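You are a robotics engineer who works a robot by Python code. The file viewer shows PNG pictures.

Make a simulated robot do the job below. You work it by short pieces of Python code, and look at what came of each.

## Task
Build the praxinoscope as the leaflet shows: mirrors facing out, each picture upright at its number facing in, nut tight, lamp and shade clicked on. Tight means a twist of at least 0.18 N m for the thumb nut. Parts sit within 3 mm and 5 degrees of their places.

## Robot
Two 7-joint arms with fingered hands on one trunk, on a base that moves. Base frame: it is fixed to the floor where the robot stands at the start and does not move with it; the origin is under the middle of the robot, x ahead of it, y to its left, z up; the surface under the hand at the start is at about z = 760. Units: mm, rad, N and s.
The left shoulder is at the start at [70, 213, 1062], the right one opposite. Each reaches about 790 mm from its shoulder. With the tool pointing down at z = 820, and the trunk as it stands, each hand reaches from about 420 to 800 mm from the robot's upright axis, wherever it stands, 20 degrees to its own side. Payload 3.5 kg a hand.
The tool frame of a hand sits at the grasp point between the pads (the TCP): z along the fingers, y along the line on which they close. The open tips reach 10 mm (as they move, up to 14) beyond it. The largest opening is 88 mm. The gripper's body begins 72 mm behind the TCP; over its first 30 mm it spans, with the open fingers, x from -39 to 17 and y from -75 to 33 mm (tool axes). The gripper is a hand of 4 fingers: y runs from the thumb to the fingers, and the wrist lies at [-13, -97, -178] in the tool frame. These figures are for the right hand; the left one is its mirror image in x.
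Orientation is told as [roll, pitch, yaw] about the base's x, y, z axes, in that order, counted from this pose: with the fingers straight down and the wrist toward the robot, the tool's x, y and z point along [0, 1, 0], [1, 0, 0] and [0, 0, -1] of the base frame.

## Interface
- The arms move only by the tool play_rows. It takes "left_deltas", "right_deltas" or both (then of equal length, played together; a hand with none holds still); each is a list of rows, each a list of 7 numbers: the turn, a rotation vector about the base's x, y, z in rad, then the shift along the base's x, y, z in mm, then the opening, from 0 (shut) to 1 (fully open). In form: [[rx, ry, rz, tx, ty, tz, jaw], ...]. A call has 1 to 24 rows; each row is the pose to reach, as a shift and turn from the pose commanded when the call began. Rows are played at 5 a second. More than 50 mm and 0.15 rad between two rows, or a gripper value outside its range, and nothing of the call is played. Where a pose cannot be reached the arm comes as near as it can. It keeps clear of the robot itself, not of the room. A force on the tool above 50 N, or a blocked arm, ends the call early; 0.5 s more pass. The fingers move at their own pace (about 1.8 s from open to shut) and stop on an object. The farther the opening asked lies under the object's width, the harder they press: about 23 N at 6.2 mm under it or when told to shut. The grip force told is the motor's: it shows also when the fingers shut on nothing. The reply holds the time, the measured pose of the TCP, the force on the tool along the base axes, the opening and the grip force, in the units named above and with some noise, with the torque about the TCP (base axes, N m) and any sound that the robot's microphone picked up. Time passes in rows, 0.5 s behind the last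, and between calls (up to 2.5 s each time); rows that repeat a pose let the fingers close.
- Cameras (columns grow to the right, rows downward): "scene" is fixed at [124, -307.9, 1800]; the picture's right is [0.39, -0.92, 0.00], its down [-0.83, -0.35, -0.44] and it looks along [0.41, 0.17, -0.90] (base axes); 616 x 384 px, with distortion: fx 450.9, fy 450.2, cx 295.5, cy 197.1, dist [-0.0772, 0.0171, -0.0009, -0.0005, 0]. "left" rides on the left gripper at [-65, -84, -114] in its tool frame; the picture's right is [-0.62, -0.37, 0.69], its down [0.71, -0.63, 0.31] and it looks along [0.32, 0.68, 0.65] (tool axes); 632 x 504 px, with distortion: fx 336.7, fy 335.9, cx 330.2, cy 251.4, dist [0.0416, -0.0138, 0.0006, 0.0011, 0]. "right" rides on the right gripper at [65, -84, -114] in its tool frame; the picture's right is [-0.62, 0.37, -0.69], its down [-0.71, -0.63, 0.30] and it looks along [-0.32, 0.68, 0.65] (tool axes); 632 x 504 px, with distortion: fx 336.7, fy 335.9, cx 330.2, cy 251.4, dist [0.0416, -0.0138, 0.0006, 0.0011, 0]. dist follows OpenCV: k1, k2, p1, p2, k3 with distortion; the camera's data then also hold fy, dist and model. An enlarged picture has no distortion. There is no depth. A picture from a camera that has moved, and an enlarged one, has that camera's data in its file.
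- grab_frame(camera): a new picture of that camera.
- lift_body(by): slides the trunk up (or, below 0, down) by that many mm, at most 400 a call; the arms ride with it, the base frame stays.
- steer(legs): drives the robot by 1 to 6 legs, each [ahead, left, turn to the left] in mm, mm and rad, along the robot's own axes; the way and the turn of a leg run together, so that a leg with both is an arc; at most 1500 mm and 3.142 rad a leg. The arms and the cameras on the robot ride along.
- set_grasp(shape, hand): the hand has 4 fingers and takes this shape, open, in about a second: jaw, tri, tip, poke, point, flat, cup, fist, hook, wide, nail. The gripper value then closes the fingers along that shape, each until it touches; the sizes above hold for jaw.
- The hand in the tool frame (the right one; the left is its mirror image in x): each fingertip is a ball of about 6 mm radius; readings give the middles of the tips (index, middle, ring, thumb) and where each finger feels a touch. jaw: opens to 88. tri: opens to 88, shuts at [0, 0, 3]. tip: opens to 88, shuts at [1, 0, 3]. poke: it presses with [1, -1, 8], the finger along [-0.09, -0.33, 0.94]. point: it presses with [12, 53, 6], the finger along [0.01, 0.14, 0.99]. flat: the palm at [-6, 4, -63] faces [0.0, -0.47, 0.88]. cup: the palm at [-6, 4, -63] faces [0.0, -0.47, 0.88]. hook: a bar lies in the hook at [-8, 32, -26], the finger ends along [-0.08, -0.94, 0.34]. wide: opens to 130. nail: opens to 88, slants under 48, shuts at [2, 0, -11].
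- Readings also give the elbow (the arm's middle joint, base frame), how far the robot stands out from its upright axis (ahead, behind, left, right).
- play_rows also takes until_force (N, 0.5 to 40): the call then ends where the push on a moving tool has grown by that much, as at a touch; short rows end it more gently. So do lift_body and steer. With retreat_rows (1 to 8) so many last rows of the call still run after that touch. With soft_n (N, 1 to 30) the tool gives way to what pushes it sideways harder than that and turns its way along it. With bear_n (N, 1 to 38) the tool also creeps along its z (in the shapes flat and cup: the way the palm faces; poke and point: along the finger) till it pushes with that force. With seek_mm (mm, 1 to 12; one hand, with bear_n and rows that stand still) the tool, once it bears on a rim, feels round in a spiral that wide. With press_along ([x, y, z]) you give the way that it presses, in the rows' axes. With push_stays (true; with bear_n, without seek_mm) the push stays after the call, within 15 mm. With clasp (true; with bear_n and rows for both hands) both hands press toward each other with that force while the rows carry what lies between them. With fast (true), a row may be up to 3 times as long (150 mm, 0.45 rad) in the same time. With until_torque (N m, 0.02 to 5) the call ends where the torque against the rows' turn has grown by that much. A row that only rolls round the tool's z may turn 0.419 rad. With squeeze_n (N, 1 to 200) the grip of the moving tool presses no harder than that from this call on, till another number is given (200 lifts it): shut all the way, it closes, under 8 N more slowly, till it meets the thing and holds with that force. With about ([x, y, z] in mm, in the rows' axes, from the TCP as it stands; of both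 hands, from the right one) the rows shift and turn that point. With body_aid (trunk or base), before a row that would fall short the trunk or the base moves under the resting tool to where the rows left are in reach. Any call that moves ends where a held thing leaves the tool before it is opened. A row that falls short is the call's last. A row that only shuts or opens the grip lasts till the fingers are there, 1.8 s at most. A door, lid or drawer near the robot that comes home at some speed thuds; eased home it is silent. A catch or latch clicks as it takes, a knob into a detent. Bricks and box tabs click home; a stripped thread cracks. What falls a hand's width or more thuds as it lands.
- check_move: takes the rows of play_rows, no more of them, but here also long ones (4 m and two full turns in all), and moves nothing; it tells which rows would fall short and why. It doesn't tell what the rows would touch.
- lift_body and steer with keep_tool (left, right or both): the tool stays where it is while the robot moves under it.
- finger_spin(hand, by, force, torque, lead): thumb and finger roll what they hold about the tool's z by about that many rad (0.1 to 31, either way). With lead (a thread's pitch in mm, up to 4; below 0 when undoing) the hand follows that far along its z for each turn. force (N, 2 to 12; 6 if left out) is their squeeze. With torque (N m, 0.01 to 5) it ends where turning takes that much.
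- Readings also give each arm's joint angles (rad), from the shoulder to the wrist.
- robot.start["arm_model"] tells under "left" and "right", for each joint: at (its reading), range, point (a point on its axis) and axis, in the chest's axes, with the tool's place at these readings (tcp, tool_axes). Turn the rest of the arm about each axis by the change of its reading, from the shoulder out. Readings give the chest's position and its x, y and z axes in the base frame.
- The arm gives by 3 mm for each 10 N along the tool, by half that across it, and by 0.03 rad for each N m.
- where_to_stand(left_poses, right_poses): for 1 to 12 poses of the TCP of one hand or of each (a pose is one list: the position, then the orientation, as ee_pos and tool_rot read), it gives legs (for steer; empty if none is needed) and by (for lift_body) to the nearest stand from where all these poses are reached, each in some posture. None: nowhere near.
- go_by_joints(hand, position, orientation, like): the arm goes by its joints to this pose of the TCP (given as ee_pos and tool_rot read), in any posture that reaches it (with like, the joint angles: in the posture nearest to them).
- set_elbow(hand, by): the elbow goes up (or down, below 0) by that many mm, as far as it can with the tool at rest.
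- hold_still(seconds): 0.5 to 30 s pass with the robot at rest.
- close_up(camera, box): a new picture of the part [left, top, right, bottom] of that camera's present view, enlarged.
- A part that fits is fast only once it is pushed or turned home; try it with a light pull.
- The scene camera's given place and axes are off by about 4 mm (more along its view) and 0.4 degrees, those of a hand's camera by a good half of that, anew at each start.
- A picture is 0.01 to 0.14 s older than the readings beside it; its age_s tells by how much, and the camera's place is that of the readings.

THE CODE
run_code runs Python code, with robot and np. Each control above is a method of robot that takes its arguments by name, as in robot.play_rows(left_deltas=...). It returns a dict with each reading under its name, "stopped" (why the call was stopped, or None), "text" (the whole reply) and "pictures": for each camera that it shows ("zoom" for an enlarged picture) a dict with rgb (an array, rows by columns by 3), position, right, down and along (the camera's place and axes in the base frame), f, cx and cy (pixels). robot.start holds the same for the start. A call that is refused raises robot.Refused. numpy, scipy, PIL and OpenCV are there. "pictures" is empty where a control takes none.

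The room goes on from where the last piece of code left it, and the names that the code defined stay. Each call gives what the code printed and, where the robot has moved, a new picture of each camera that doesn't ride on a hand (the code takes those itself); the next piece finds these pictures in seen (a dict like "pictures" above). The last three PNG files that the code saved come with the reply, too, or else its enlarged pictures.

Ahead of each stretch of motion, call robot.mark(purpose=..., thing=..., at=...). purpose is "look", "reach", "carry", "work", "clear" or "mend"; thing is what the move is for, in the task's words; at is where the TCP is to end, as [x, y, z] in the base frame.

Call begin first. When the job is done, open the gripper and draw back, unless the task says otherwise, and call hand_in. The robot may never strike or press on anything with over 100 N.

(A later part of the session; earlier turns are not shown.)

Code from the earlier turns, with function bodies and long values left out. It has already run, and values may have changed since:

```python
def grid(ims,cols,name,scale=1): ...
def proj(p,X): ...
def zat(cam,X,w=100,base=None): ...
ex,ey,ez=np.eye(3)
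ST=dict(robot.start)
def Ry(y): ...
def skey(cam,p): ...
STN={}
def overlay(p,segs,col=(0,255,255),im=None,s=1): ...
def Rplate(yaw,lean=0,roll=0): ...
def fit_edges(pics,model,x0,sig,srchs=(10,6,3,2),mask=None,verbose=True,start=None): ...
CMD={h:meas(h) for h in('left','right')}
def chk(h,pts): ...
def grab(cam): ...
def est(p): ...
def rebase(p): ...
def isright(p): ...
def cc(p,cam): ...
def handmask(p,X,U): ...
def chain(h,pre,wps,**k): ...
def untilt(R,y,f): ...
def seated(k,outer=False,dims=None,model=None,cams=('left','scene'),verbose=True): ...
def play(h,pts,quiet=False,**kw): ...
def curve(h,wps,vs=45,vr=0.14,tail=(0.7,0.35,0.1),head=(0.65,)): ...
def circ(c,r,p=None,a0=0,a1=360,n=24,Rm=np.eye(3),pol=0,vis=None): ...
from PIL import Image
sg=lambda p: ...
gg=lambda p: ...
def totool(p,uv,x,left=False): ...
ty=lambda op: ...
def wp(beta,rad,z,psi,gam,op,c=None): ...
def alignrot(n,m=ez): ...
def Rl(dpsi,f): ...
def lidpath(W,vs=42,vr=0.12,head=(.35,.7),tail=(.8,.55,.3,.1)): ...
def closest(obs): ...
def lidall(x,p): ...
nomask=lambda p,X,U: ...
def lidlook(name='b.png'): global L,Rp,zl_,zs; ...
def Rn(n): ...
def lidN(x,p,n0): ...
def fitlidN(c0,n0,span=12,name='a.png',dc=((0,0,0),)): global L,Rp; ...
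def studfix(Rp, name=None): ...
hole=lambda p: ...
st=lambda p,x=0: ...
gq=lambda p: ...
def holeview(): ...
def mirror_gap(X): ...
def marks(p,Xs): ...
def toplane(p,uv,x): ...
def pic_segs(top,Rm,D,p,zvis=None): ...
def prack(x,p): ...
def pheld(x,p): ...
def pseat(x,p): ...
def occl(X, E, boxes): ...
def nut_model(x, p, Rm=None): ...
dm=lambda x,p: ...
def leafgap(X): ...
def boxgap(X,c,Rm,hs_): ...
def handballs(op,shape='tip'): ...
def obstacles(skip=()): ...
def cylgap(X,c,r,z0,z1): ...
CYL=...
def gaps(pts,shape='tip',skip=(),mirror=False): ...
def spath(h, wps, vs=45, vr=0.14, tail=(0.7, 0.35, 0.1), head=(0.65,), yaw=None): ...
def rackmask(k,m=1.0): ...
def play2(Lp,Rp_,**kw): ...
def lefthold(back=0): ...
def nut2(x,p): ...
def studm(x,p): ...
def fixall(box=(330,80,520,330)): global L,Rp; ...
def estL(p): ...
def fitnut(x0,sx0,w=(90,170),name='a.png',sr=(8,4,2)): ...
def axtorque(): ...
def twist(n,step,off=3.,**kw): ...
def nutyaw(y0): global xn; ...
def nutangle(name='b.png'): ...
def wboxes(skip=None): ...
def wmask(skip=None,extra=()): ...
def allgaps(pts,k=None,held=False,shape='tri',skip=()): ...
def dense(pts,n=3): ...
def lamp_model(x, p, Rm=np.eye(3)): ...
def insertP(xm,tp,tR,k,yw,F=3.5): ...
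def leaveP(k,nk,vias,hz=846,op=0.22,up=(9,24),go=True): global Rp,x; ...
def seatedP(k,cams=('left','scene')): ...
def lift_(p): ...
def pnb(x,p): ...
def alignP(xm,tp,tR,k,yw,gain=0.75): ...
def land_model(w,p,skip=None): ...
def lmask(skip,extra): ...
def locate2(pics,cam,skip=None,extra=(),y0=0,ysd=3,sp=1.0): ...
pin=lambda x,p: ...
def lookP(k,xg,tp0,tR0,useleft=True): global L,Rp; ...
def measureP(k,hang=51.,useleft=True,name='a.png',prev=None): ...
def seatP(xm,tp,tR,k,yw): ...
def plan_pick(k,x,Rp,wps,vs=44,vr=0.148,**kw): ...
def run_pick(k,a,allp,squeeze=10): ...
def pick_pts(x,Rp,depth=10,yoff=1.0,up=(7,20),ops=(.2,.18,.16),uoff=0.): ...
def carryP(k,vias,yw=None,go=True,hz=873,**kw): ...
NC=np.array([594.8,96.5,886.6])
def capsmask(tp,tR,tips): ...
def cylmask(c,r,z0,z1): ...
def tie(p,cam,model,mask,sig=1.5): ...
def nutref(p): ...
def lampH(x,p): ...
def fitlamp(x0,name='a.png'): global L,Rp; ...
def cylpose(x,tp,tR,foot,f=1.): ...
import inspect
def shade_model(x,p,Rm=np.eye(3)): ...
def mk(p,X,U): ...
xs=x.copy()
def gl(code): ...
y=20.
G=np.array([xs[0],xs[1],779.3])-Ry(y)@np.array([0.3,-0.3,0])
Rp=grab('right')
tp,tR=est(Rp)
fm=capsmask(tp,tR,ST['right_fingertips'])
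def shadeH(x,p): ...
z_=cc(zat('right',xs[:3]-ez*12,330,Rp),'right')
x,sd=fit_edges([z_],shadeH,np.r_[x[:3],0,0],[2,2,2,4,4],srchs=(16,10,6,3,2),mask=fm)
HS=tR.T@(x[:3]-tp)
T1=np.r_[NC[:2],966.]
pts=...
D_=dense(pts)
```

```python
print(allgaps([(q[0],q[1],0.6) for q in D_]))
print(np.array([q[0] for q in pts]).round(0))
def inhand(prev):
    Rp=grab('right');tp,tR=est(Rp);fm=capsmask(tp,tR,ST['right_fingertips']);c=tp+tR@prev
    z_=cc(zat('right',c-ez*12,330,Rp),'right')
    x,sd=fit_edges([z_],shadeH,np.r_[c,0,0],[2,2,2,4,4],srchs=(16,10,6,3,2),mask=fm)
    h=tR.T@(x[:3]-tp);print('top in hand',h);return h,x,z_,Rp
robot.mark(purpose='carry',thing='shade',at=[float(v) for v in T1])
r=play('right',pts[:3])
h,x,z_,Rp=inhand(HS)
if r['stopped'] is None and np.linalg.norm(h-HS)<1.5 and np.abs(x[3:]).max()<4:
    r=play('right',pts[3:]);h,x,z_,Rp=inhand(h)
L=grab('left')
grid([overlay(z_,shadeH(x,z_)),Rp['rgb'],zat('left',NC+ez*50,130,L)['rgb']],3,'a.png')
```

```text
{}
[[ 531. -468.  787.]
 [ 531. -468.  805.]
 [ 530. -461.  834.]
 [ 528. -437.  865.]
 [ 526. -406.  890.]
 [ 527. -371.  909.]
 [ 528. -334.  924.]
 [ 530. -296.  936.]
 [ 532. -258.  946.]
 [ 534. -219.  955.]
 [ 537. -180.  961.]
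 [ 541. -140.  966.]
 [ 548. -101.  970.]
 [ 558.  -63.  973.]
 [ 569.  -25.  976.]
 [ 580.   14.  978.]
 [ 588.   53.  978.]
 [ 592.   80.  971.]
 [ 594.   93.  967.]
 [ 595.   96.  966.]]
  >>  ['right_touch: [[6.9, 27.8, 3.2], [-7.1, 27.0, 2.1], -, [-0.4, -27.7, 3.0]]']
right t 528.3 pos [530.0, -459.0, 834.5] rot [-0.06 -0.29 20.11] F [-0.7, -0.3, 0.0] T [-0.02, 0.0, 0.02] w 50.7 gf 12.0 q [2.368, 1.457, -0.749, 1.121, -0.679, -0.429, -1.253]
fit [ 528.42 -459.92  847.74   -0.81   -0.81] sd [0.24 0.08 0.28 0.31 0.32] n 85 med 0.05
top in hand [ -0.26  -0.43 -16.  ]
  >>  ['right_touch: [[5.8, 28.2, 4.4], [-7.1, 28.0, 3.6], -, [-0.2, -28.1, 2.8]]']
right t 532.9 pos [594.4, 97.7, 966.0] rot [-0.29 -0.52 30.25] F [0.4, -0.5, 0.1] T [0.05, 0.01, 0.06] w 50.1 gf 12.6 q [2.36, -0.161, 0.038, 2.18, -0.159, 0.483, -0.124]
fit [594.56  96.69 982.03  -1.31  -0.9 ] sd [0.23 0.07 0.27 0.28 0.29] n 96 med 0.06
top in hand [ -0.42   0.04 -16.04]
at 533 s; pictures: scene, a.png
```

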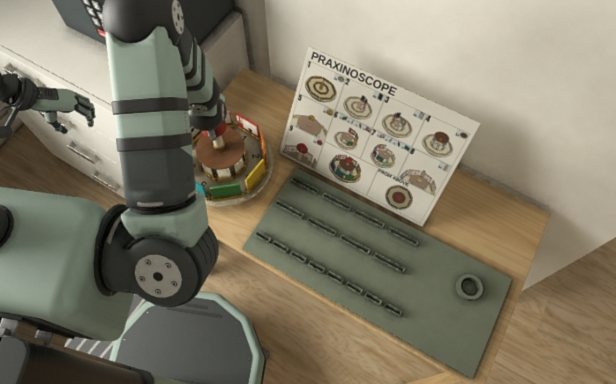

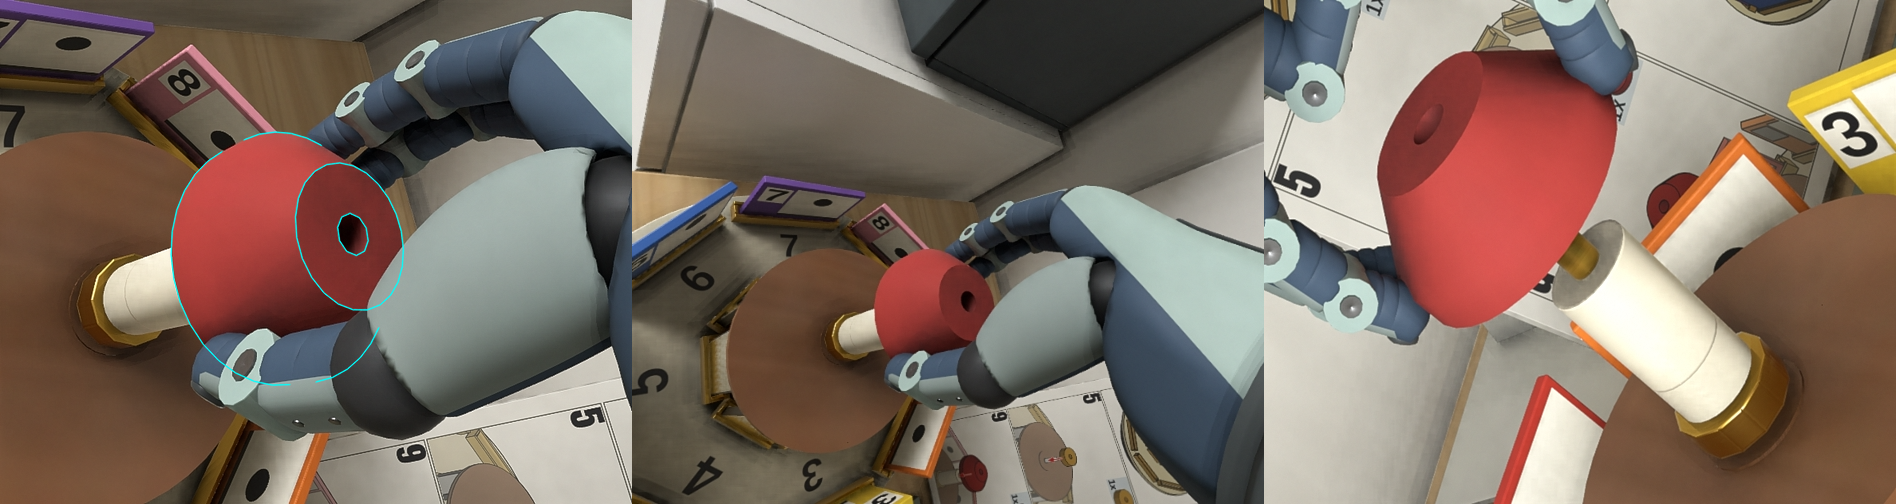

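```python
def nutref2(p):
    S=nutref(p);return S[:36]+S[38:]
def unio(*ms): return lambda p,X,U:np.any([m(p,X,U) for m in ms],axis=0)
def shademask(c):
    return unio(cylmask(c,30.5,c[2]-26.5,c[2]-16),cylmask(c,24,c[2]-16,c[2]-9),cylmask(c,18,c[2]-9,c[2]+1))
LX=np.array([594.7,96.8,887.9,0,0])
def fitshade(x0,lamp=True,name='a.png'):
    global Rp,L,LX
    Rp=grab('right');L=grab('left');STN.pop(skey('right',Rp),None);tp,tR=est(Rp);fm=capsmask(tp,tR,ST['right_fingertips'])
    hm=lambda p,X,U:(handmask(p,X,U) if isright(p) else np.zeros(len(X),bool))
    sm=shademask(x0);lm=cylmask(LX,12.5,888,934)
    zr=zat('right',np.r_[NC[:2],x0[2]-28],300,Rp);zl=zat('left',np.r_[NC[:2],(x0[2]+884)/2],135,L)
    tie(zat('right',NC,300,Rp),'right',nutref2,unio(fm,hm,sm,lm));tie(zat('left',NC,125,L),'left',nutref2,unio(fm,hm,sm,lm))
    P_=[cc(zr,'right'),cc(zl,'left')]
    if lamp: 
        LX,_=fit_edges(P_,lampH,LX,[1,1,0.5,1.5,1.5],srchs=(6,3,2),mask=unio(fm,hm,sm));print('lamp top',LX[:3]+Rplate(0,LX[3],LX[4])[:,2]*50)
    x,_=fit_edges(P_,shadeH,x0,[2.5,2.5,2,4,4],srchs=(16,10,5,3,2),mask=unio(fm,hm))
    tp,tR=est(Rp);print('in hand',tR.T@(x[:3]-tp))
    ax=Rplate(0,x[3],x[4])[:,2];pg=LX[:3]+Rplate(0,LX[3],LX[4])[:,2]*55
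    print('off peg at top',(x[:3]-pg),'at bottom',(x[:3]-ax*26-pg))
    grid([overlay(p,shadeH(x,p)+lampH(LX,p)+nutref2(p)) for p in P_],2,name,1.4);return x,tp,tR
x,tp,tR=fitshade(x)
```

```text
right tie [ 0.14  0.38 -0.62] [0.07 0.06 0.23]
left tie [-0.68  1.06 -1.91] [0.19 0.22 0.2 ]
fit [594.67  96.89 887.7    0.39   0.17] sd [0.13 0.11 0.14 0.45 0.48] n 119 med 0.07
lamp top [595.01  96.74 937.7 ]
fit [594.97  97.35 981.4   -0.87  -1.35] sd [0.1  0.11 0.09 0.24 0.26] n 115 med 0.11
in hand [ -0.31   0.41 -16.03]
off peg at top [-0.08  0.62 38.71] at bottom [ 0.32  0.01 12.72]
at 533 s; pictures: a.png
```

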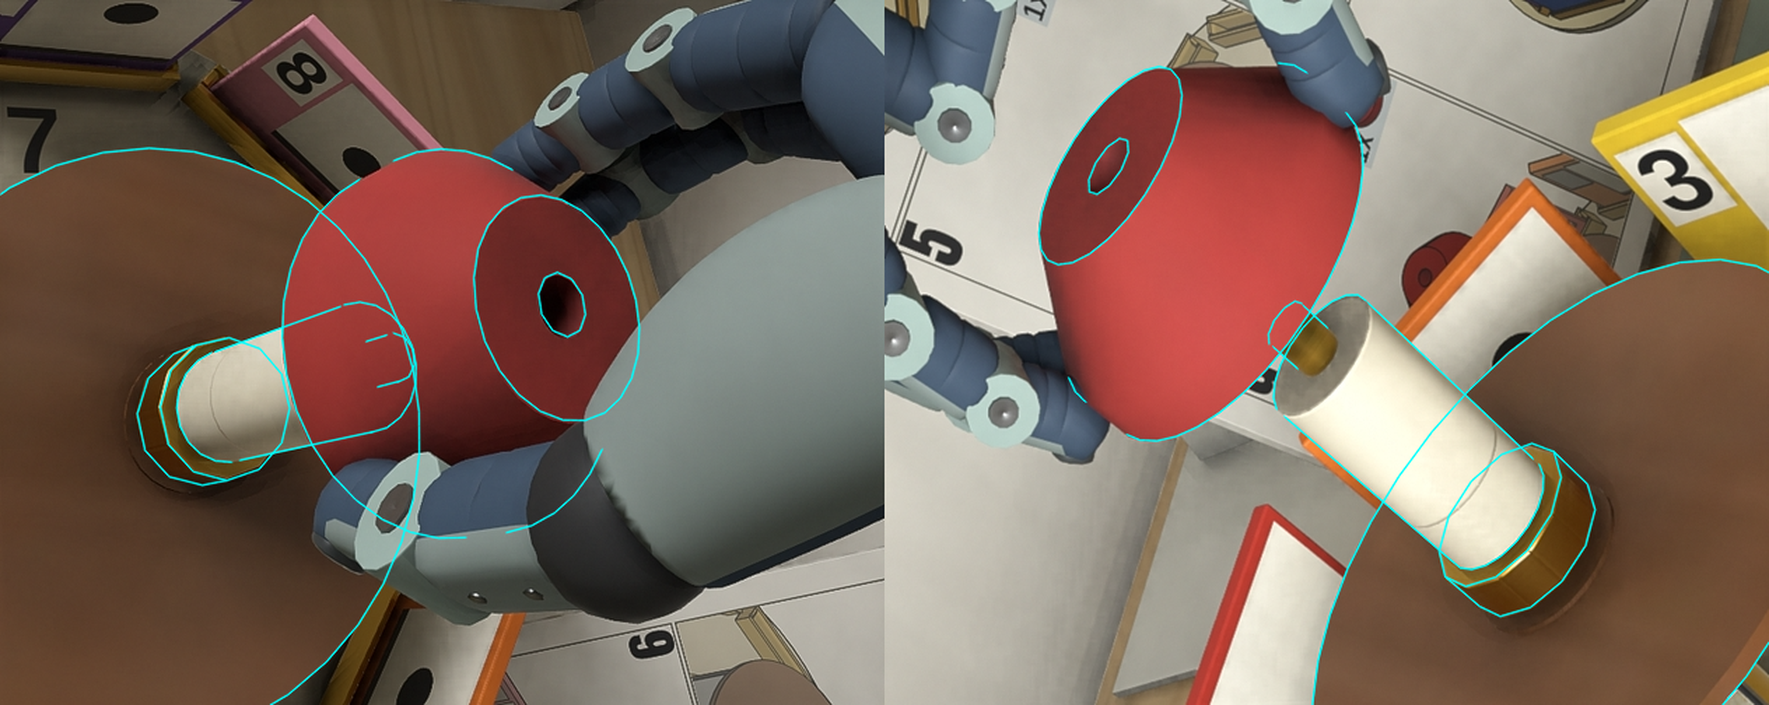

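```python
rebase(Rp);PG=np.array([594.9,96.8])
w=cylpose(x,tp,tR,np.r_[PG,970.5]);p0=CMD['right'][0]
robot.mark(purpose='carry',thing='shade',at=[float(v) for v in w[0]])
r=play('right',[(w[0]+ez*4,)+w[1:],w],until_force=3)
x,tp,tR=fitshade(np.r_[PG,970.5,0,0],lamp=False)
```

```text
>>  ['right_touch: [[6.8, 27.6, 4.1], [-7.3, 28.2, 2.9], -, [-0.3, -27.5, 2.8]]']
right t 533.7 pos [595.0, 97.0, 954.0] rot [ 1.32 -0.29 30.37] F [0.3, -0.4, -0.6] T [-0.05, 0.03, 0.0] w 50.1 gf 11.6 q [2.318, -0.131, 0.026, 2.164, -0.19, 0.497, -0.155]
right tie [-0.61 -0.04 -1.01] [0.07 0.06 0.22]
left tie [-0.59  0.94 -2.  ] [0.19 0.23 0.21]
fit [594.89  96.25 971.09   0.11  -0.  ] sd [0.09 0.1  0.09 0.24 0.25] n 128 med 0.1
in hand [ -0.81   0.26 -16.19]
off peg at top [-0.16 -0.48 28.39] at bottom [-0.21 -0.48  2.39]
at 534 s; pictures: scene, a.png
```

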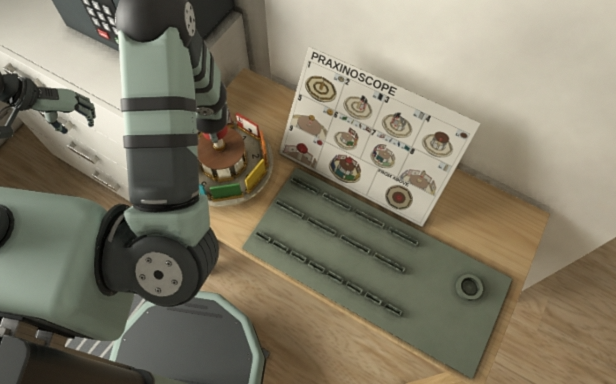

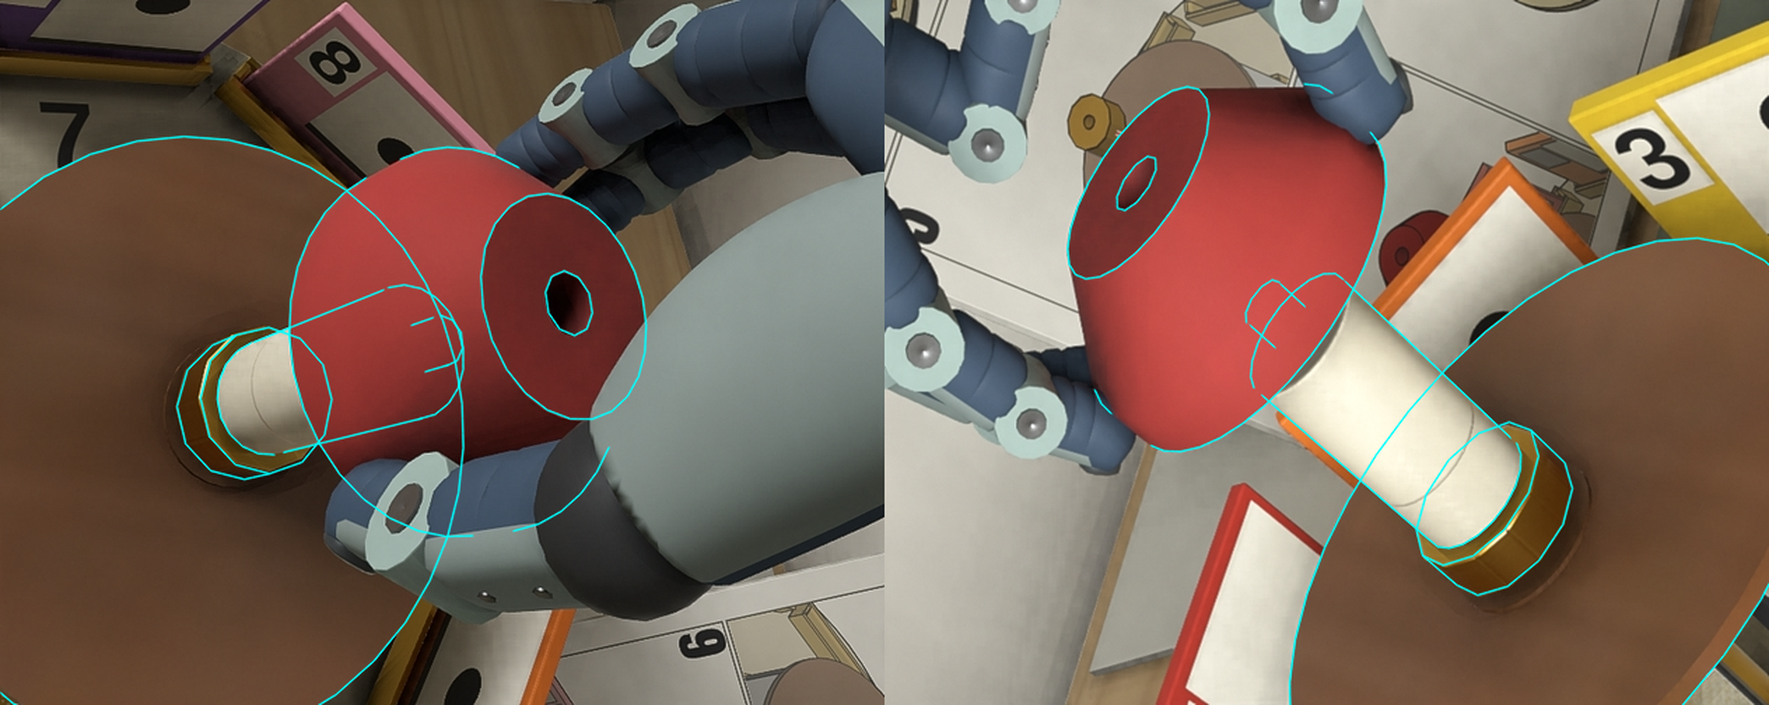

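```python
p0,Rs=CMD['right'];d=np.array([0.05,0.5,0])
robot.mark(purpose='work',thing='shade',at=[float(v) for v in p0+d-ez*12])
pts=[(p0+d-ez*k,Rs,0.,30.) for k in np.r_[1,2.2,3.5,5,6.5,8,9.5,11,12.5,14,16,18,20,21.5,23,24.5,26,27.5,29]]
r=play('right',pts,until_force=4.5)
print(r['stopped'])
Rp=grab('right');tp,tR=est(Rp)
x,tp,tR=fitshade(np.r_[tp+tR@np.array([-0.5,0.2,-16.2])-ez*0.8,0,0],lamp=False)
```

```text
>> stopped in row 19 (right hand): the force on the tool changed by as much as was asked ['right_touch: [[5.2, 28.0, 2.8], [-6.9, 28.3, 3.3], -, [0.2, -27.5, 3.7]]', 'heard: snap']
right t 538.2 pos [594.9, 97.5, 929.3] rot [ 1.32 -0.4  30.25] F [-0.8, 0.9, 2.6] T [0.0, 0.02, -0.03] w 50.1 gf 11.7 q [2.225, -0.131, 0.021, 2.122, -0.187, 0.546, -0.162]
stopped in row 19 (right hand): the force on the tool changed by as much as was asked; the commanded pose now lies on the row's line, as far along as the tool got
right tie [-1.06 -0.59  0.93] [0.07 0.06 0.21]
left tie [-0.7   1.14 -1.93] [0.21 0.23 0.23]
fit [594.74  96.88 946.02   0.23  -0.04] sd [0.1  0.1  0.09 0.24 0.25] n 126 med 0.09
in hand [ -0.63   0.09 -16.52]
off peg at top [-0.31  0.15  3.32] at bottom [ -0.41   0.13 -22.68]
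at 538 s; pictures: scene, a.png
```

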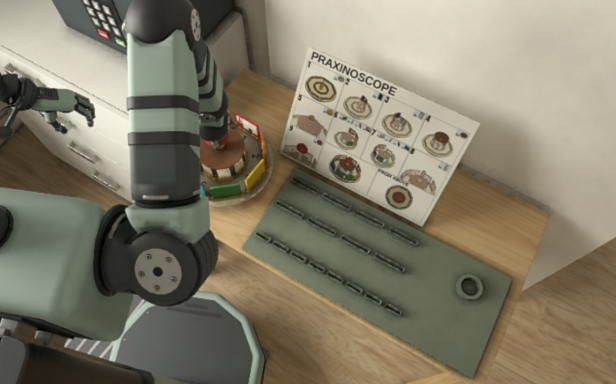

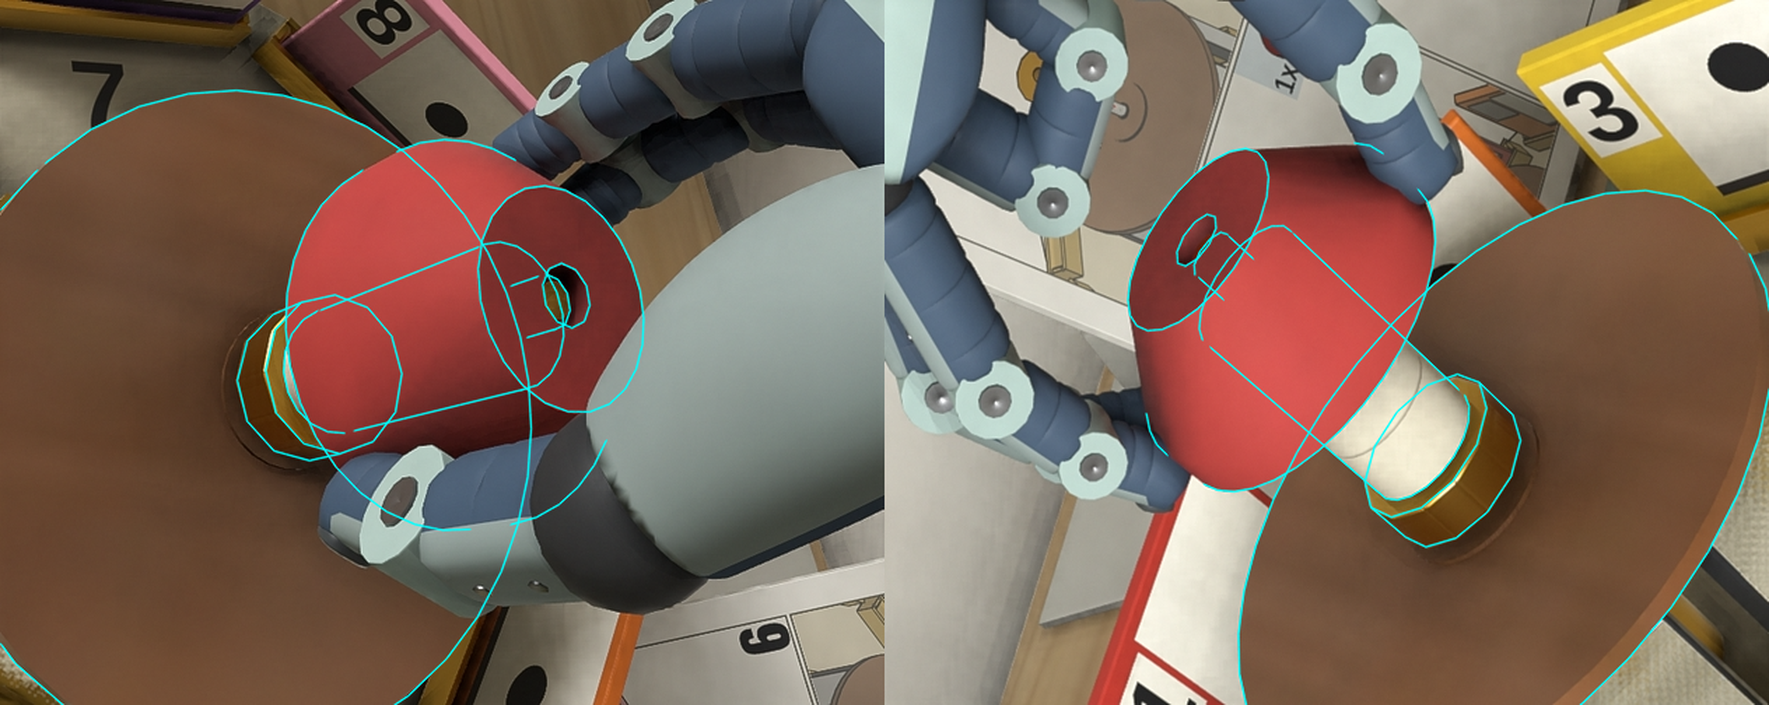

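```python
xseat=x.copy();p0,Rs=CMD['right']
robot.mark(purpose='work',thing='shade',at=[float(v) for v in p0+ez*3])
r=play('right',[(p0+ez*k,Rs,0.,30.) for k in (1.2,2.2,2.9,2.9,2.9)],until_force=5.5)
print(r['stopped'],ST.get('right_mean force'))
x,tp,tR=fitshade(xseat,lamp=False);print('shade rose by',x[2]-xseat[2])
```

```text
>>  ['right_touch: [[6.4, 27.8, 3.8], [-6.9, 28.1, 2.7], -, [-0.3, -27.2, 3.1]]']
right t 539.4 pos [595.2, 97.7, 929.2] rot [ 1.32 -0.17 30.31] F [-0.9, 0.9, -2.6] T [-0.01, 0.03, -0.02] w 49.9 gf 11.8 q [2.232, -0.133, 0.023, 2.126, -0.185, 0.543, -0.161]
None [-0.81, 0.79, -3.82]
right tie [-0.12 -1.4   0.38] [0.07 0.06 0.19]
left tie [-0.66  1.08 -1.84] [0.2  0.23 0.23]
fit [594.8   96.77 946.01   0.15   0.02] sd [0.1  0.11 0.09 0.24 0.26] n 123 med 0.07
in hand [ -0.56   0.12 -15.64]
off peg at top [-0.25  0.04  3.31] at bottom [ -0.31   0.05 -22.69]
shade rose by -0.009171826007786876
at 539 s; pictures: scene, a.png
```

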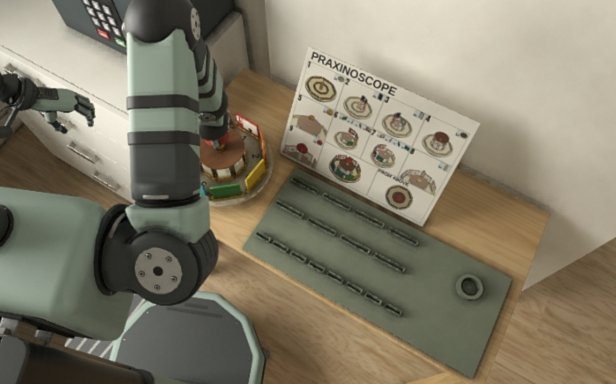

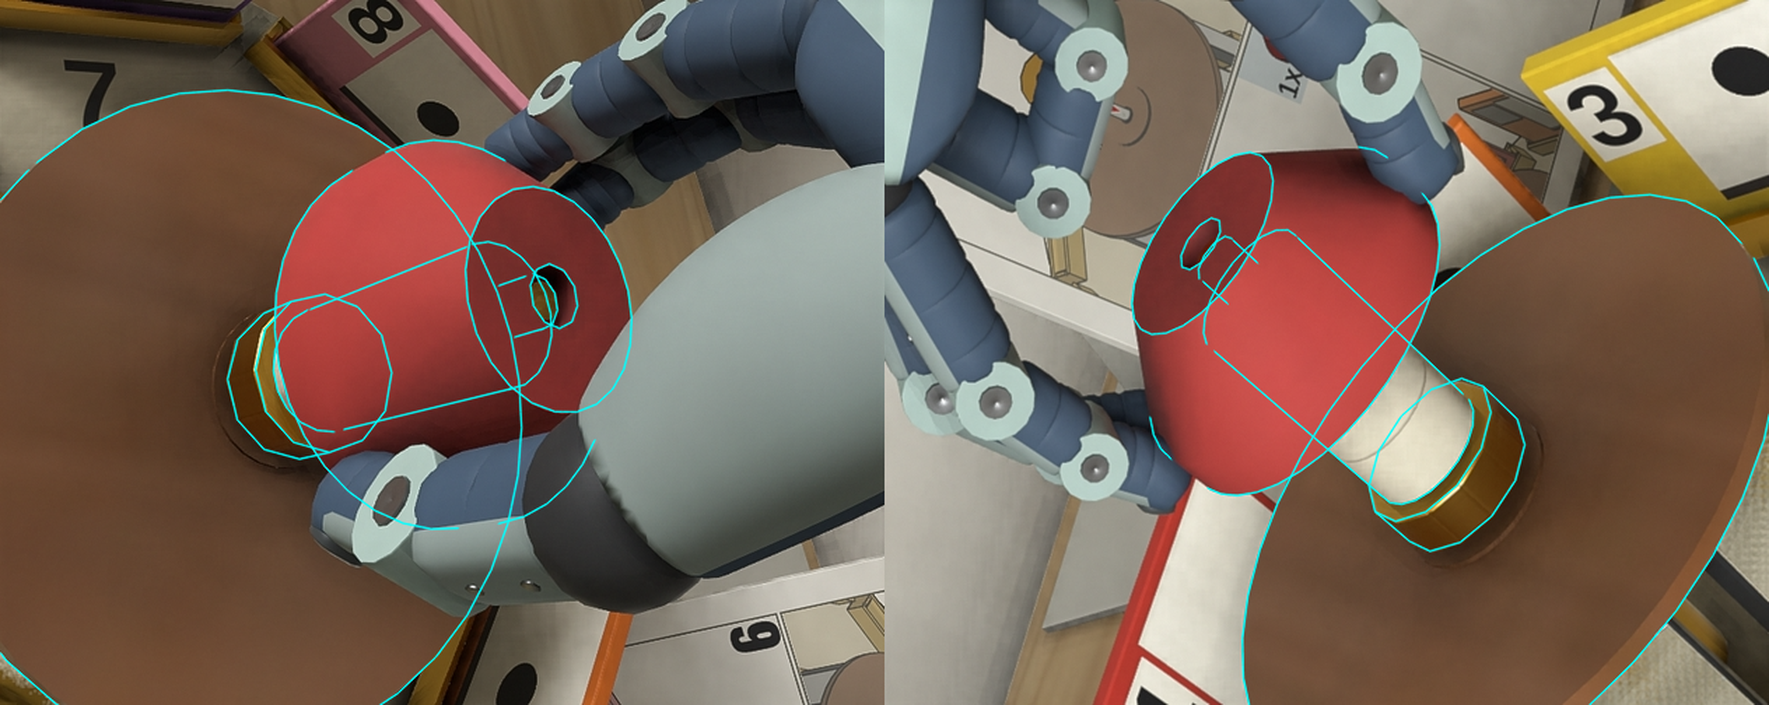

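```python
p0,Rs=CMD['right'];pa=p0-ez*1.7
PE=np.array([500,-170,1020.])
pre=[(pa,Rs,0.85,30.),(pa+ez*10,Rs,0.9,30.),(pa+ez*28,untilt(Rs,30,0.6),0.95,30.)]
pts=chain('right',pre,[(pa+[-4,-14,58],29.5,1.),(pa+[-35,-110,84],25,1.),(PE,20,1.)],vs=42,head=(0.55,0.8))
CYL['shade']=(np.r_[xseat[:2],0],29,920,946)
print(chk('right',pts),allgaps(dense(pts[1:])))
robot.mark(purpose='clear',thing='shade',at=[float(v) for v in PE])
r=play('right',pts[:1])
print(ST['right_fingertips'])
if ST['right_grip_width']>66: r=play('right',pts[1:])
L=grab('left');Rp=grab('right');Sc=grab('scene')
zl=zat('left',NC-ez*10,230,L);zs=zat('scene',NC-ez*25,170,Sc)
grid([zl['rgb'],zs['rgb'],Rp['rgb']],2,'a.png',1.4)
```

```text
right hand would fall short: row 9, 10, 11, 12, 13 (row 9: joint 4 at its end (1 is at the shoulder); short by 39.0 mm and 0.017 rad; the last pose is in reach with the trunk moved by -150.0 mm; with body_aid the robot looks for a place from which the rows are in reach) {'shade': 8.0}
  >>  ['right_touch: [[4.6, 27.7, 3.7], [-7.2, 26.9, 2.7], -, [-0.3, -28.5, 2.4]]']
right t 540.0 pos [595.7, 97.5, 929.5] rot [ 1.2  -0.29 30.31] F [0.5, 0.6, -1.0] T [-0.01, 0.01, 0.01] w 53.7 gf 0.0 q [2.231, -0.131, 0.021, 2.126, -0.185, 0.543, -0.162]
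[[7.2, 33.1, 4.2], [-6.9, 31.8, 3.0], [-21.3, -4.3, -55.1], [1.2, -34.9, 2.8]]
at 540 s; pictures: scene, a.png
```

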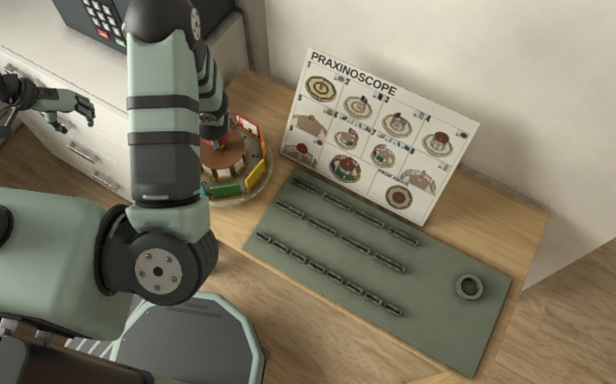

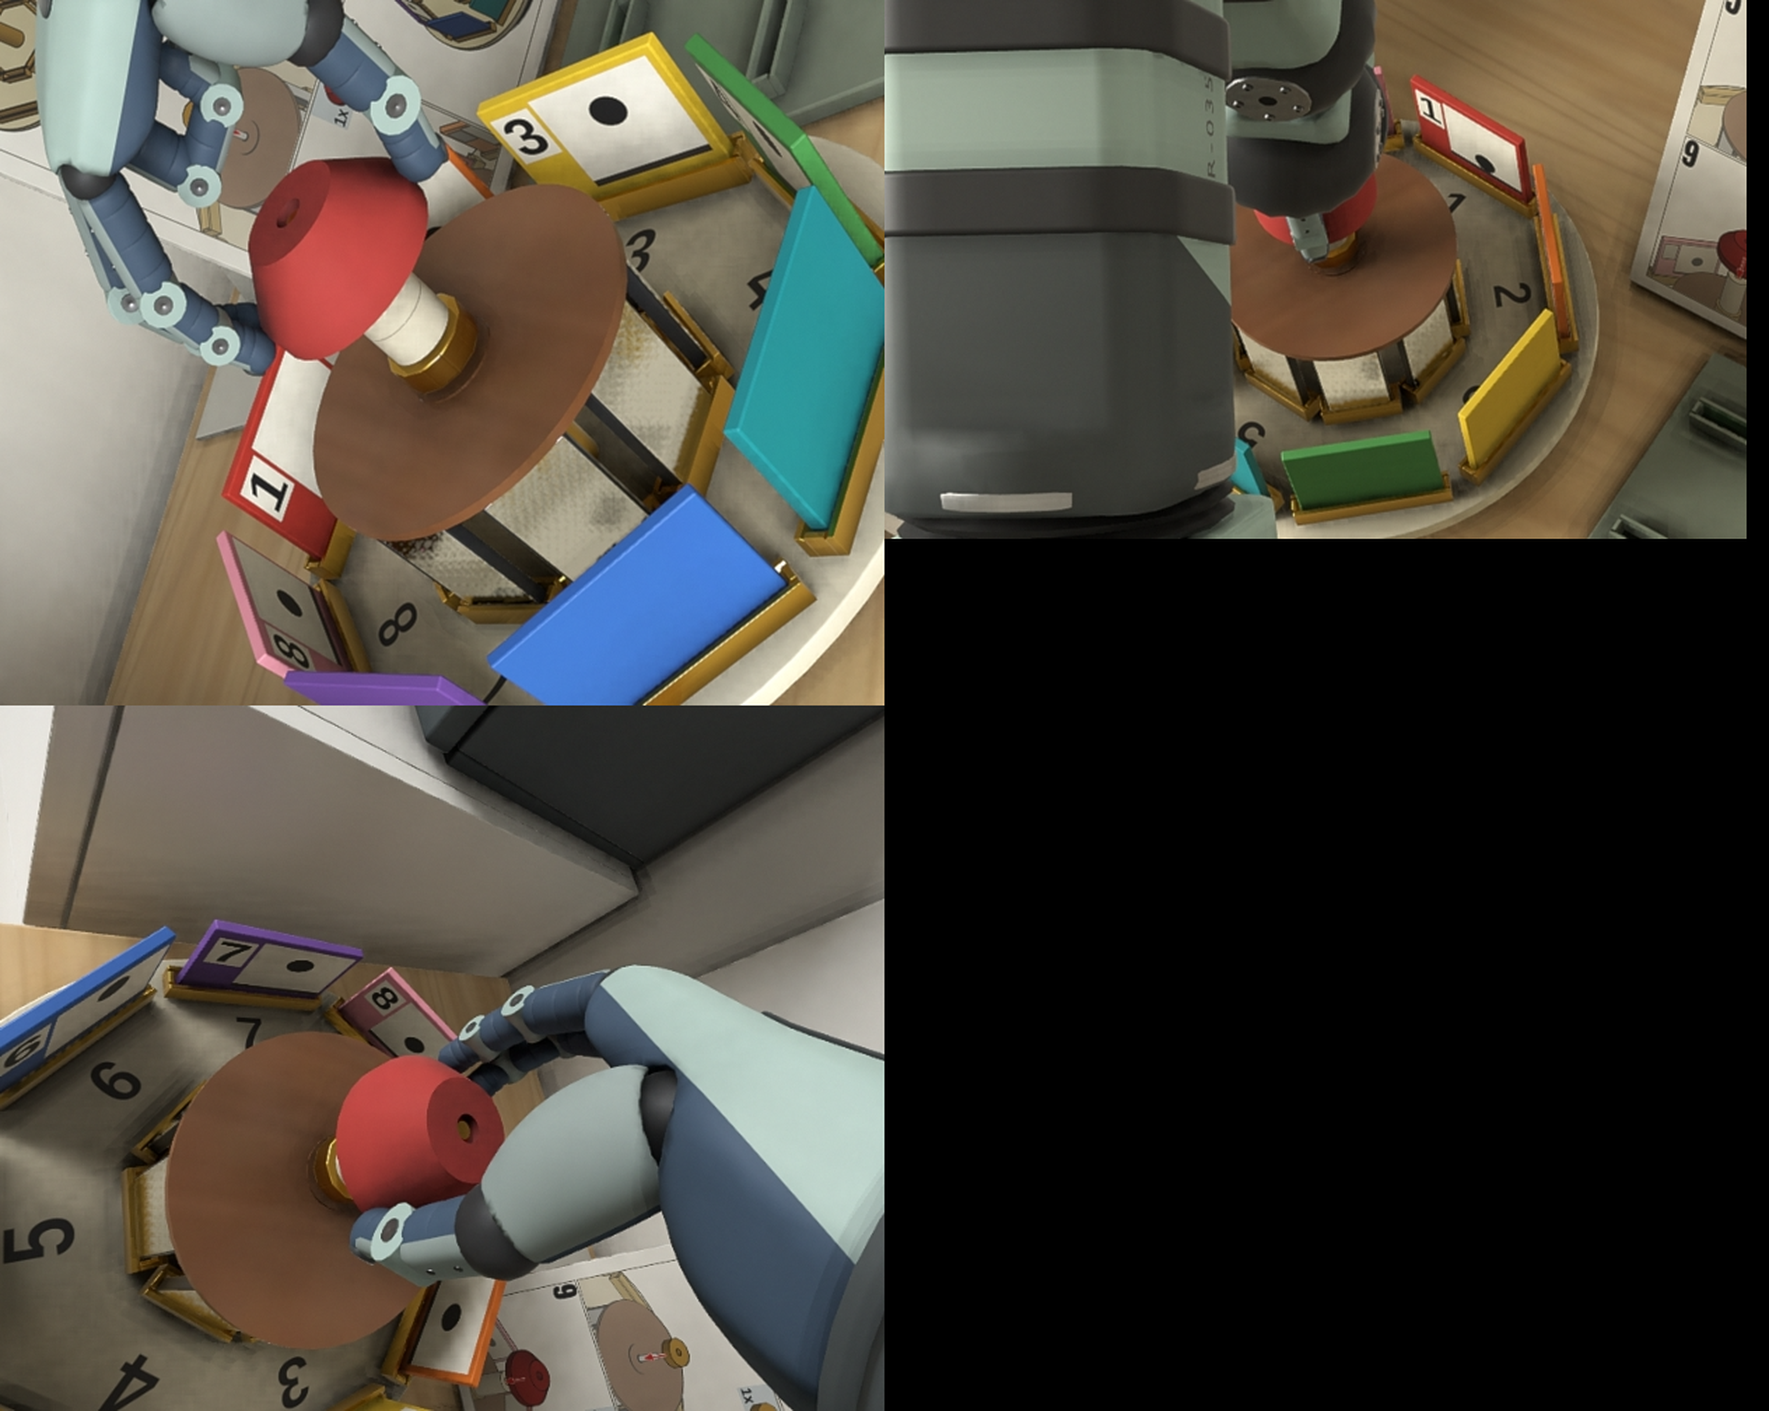

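```python
PE=np.array([520,-290,965.])
pre=[(pa,Rs,0.88,30.),(pa+ez*8,Rs,0.92,30.),(pa+ez*26,untilt(Rs,30,0.6),0.96,30.)]
pts=chain('right',pre,[(pa+[-3,-12,48],29.7,1.),(pa+[-25,-100,55],27.5,1.),(PE,22,1.)],vs=42,head=(0.5,0.8))
print(chk('right',pts),allgaps(dense(pts[1:])),len(pts))
print(robot.grab_frame(camera='right').keys())
Rp=grab('right');Image.fromarray(Rp['rgb']).save('a.png')
```

```text
every row is in reach {'shade': 7.8} 16
dict_keys(['stopped', 'text', 'taken', 'pictures'])
at 540 s; pictures: scene, a.png
```

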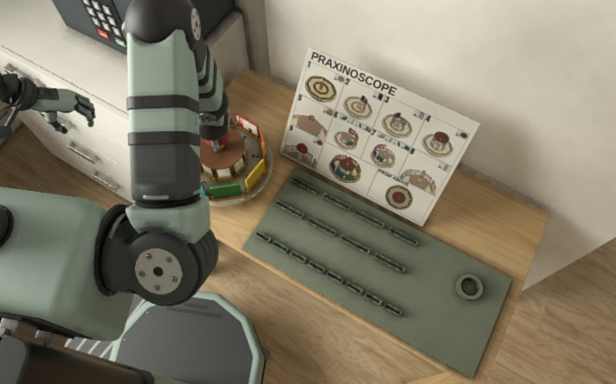

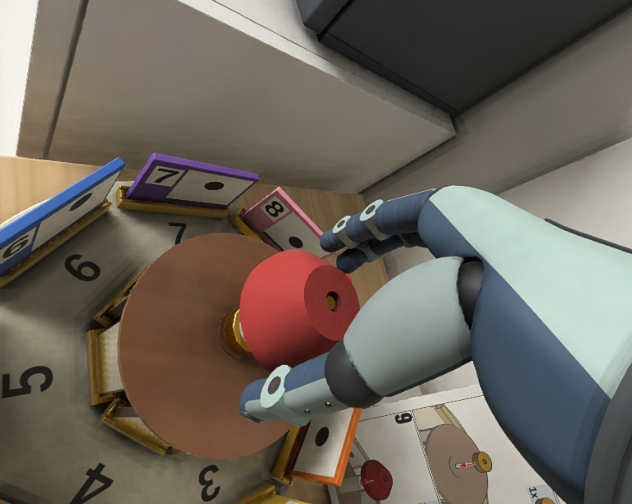

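```python
robot.mark(purpose='clear',thing='shade',at=[float(v) for v in PE])
r=play('right',pts[1:])
L=grab('left');Rp=grab('right');Sc=grab('scene')
zl=zat('left',NC-ez*25,260,L);zs=zat('scene',NC-ez*35,170,Sc)
grid([zl['rgb'],zs['rgb']],2,'a.png',1.5)
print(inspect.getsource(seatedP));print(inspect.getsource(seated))
```

```text
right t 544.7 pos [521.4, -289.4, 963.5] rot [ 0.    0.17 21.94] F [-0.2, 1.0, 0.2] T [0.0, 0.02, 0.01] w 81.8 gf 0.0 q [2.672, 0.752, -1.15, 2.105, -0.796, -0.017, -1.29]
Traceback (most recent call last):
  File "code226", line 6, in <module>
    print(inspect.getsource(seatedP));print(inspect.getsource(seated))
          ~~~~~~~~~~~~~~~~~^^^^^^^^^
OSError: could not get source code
at 545 s; pictures: scene, a.png
```

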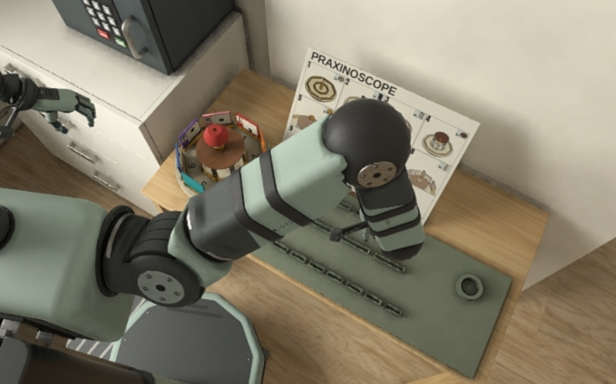

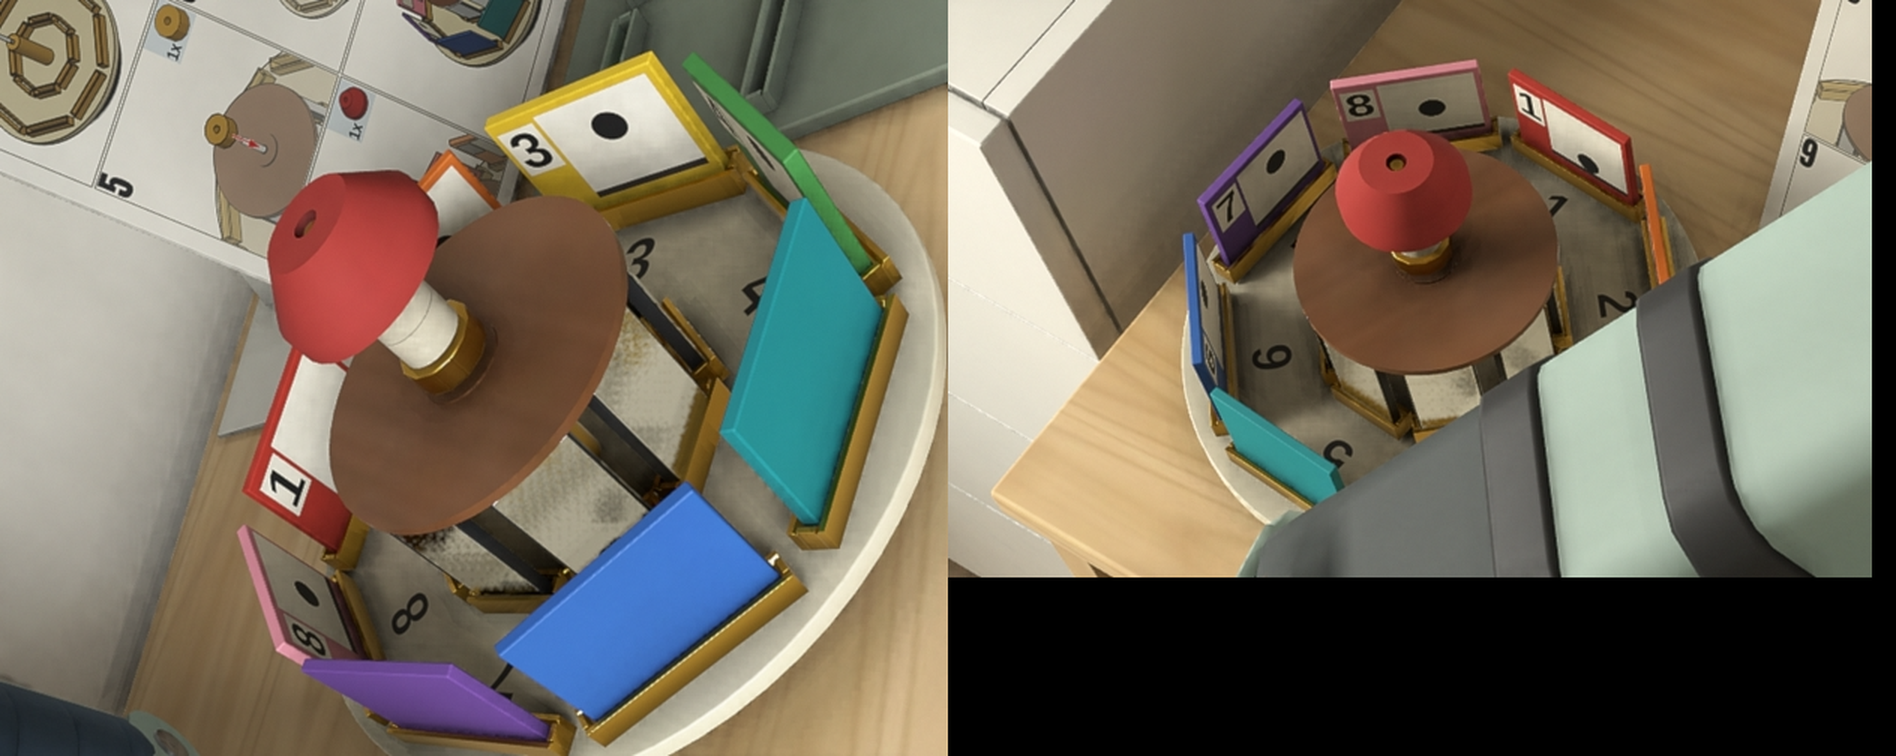

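```python
for k in range(1,9):
    try:
        print(k,end=' ');seatedP(k)
    except Exception as e: print('err',e)
L=grab('left');Rp=grab('right')
zl=cc(zat('left',np.r_[NC[:2],915],135,L),'left');zs=cc(zat('scene',np.r_[NC[:2],915],105,Sc),'scene')
x,_=fit_edges([zl,zs],shadeH,xseat,[2.5,2.5,2,4,4],srchs=(10,5,3,2))
lx,_=fit_edges([zl],lampH,LX,[1,1,0.5,1.5,1.5],srchs=(6,3,2),mask=shademask(x))
print('right sees wheel at',proj(Rp,NC))
grid([overlay(zl,shadeH(x,zl)+lampH(lx,zl)),overlay(zs,shadeH(x,zs)),Rp['rgb'],zat('right',NC-ez*30,220,Rp)['rgb']],2,'c.png',1.3)
```

```text
1 slot 1 off [-0.79 -0.05  0.18] yaw,lean,roll 0.07 [ 0.07 -0.04] sd [0.2  0.23 0.15 0.2  0.22 0.28] wheel -12.03 0.07
2 slot 2 off [ 0.13  0.38 -0.24] yaw,lean,roll 1.05 [ 0.1  -0.18] sd [0.43 0.45 0.26 0.27 0.5  0.52] wheel -12.03 0.05
3 slot 3 off [ 0.37 -0.06  0.3 ] yaw,lean,roll 0.54 [-0.21 -0.2 ] sd [0.36 0.45 0.39 0.2  0.24 0.24] wheel -12.03 0.03
4 slot 4 off [-0.33 -0.32 -0.27] yaw,lean,roll -0.66 [-0.45 -0.  ] sd [0.35 0.48 0.63 0.13 0.36 0.76] wheel -12.03 0.05
5 slot 5 off [ 0.07 -0.11 -0.08] yaw,lean,roll 0.2 [0.33 0.07] sd [0.27 0.31 0.25 0.14 0.35 0.36] wheel -12.03 0.04
6 slot 6 off [-0.14 -0.28 -0.35] yaw,lean,roll 0.15 [0.03 0.09] sd [0.16 0.14 0.11 0.12 0.16 0.23] wheel -12.03 0.05
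7 slot 7 off [ 0.53  0.07 -0.69] yaw,lean,roll -0.03 [ 0.05 -0.15] sd [0.2  0.16 0.13 0.13 0.18 0.27] wheel -12.03 0.06
8 slot 8 off [ 0.33  0.39 -0.59] yaw,lean,roll 0.3 [-0.07  0.25] sd [0.21 0.17 0.2  0.2  0.23 0.29] wheel -12.03 0.05
fit [594.88  96.77 945.96   0.28   0.06] sd [0.1  0.08 0.07 0.23 0.22] n 186 med 0.09
fit [594.72  96.8  887.73   0.35   0.12] sd [0.45 0.47 0.41 1.24 1.23] n 33 med 0.03
right sees wheel at [[  68.28 -194.72]]
at 562 s; pictures: c.png
```

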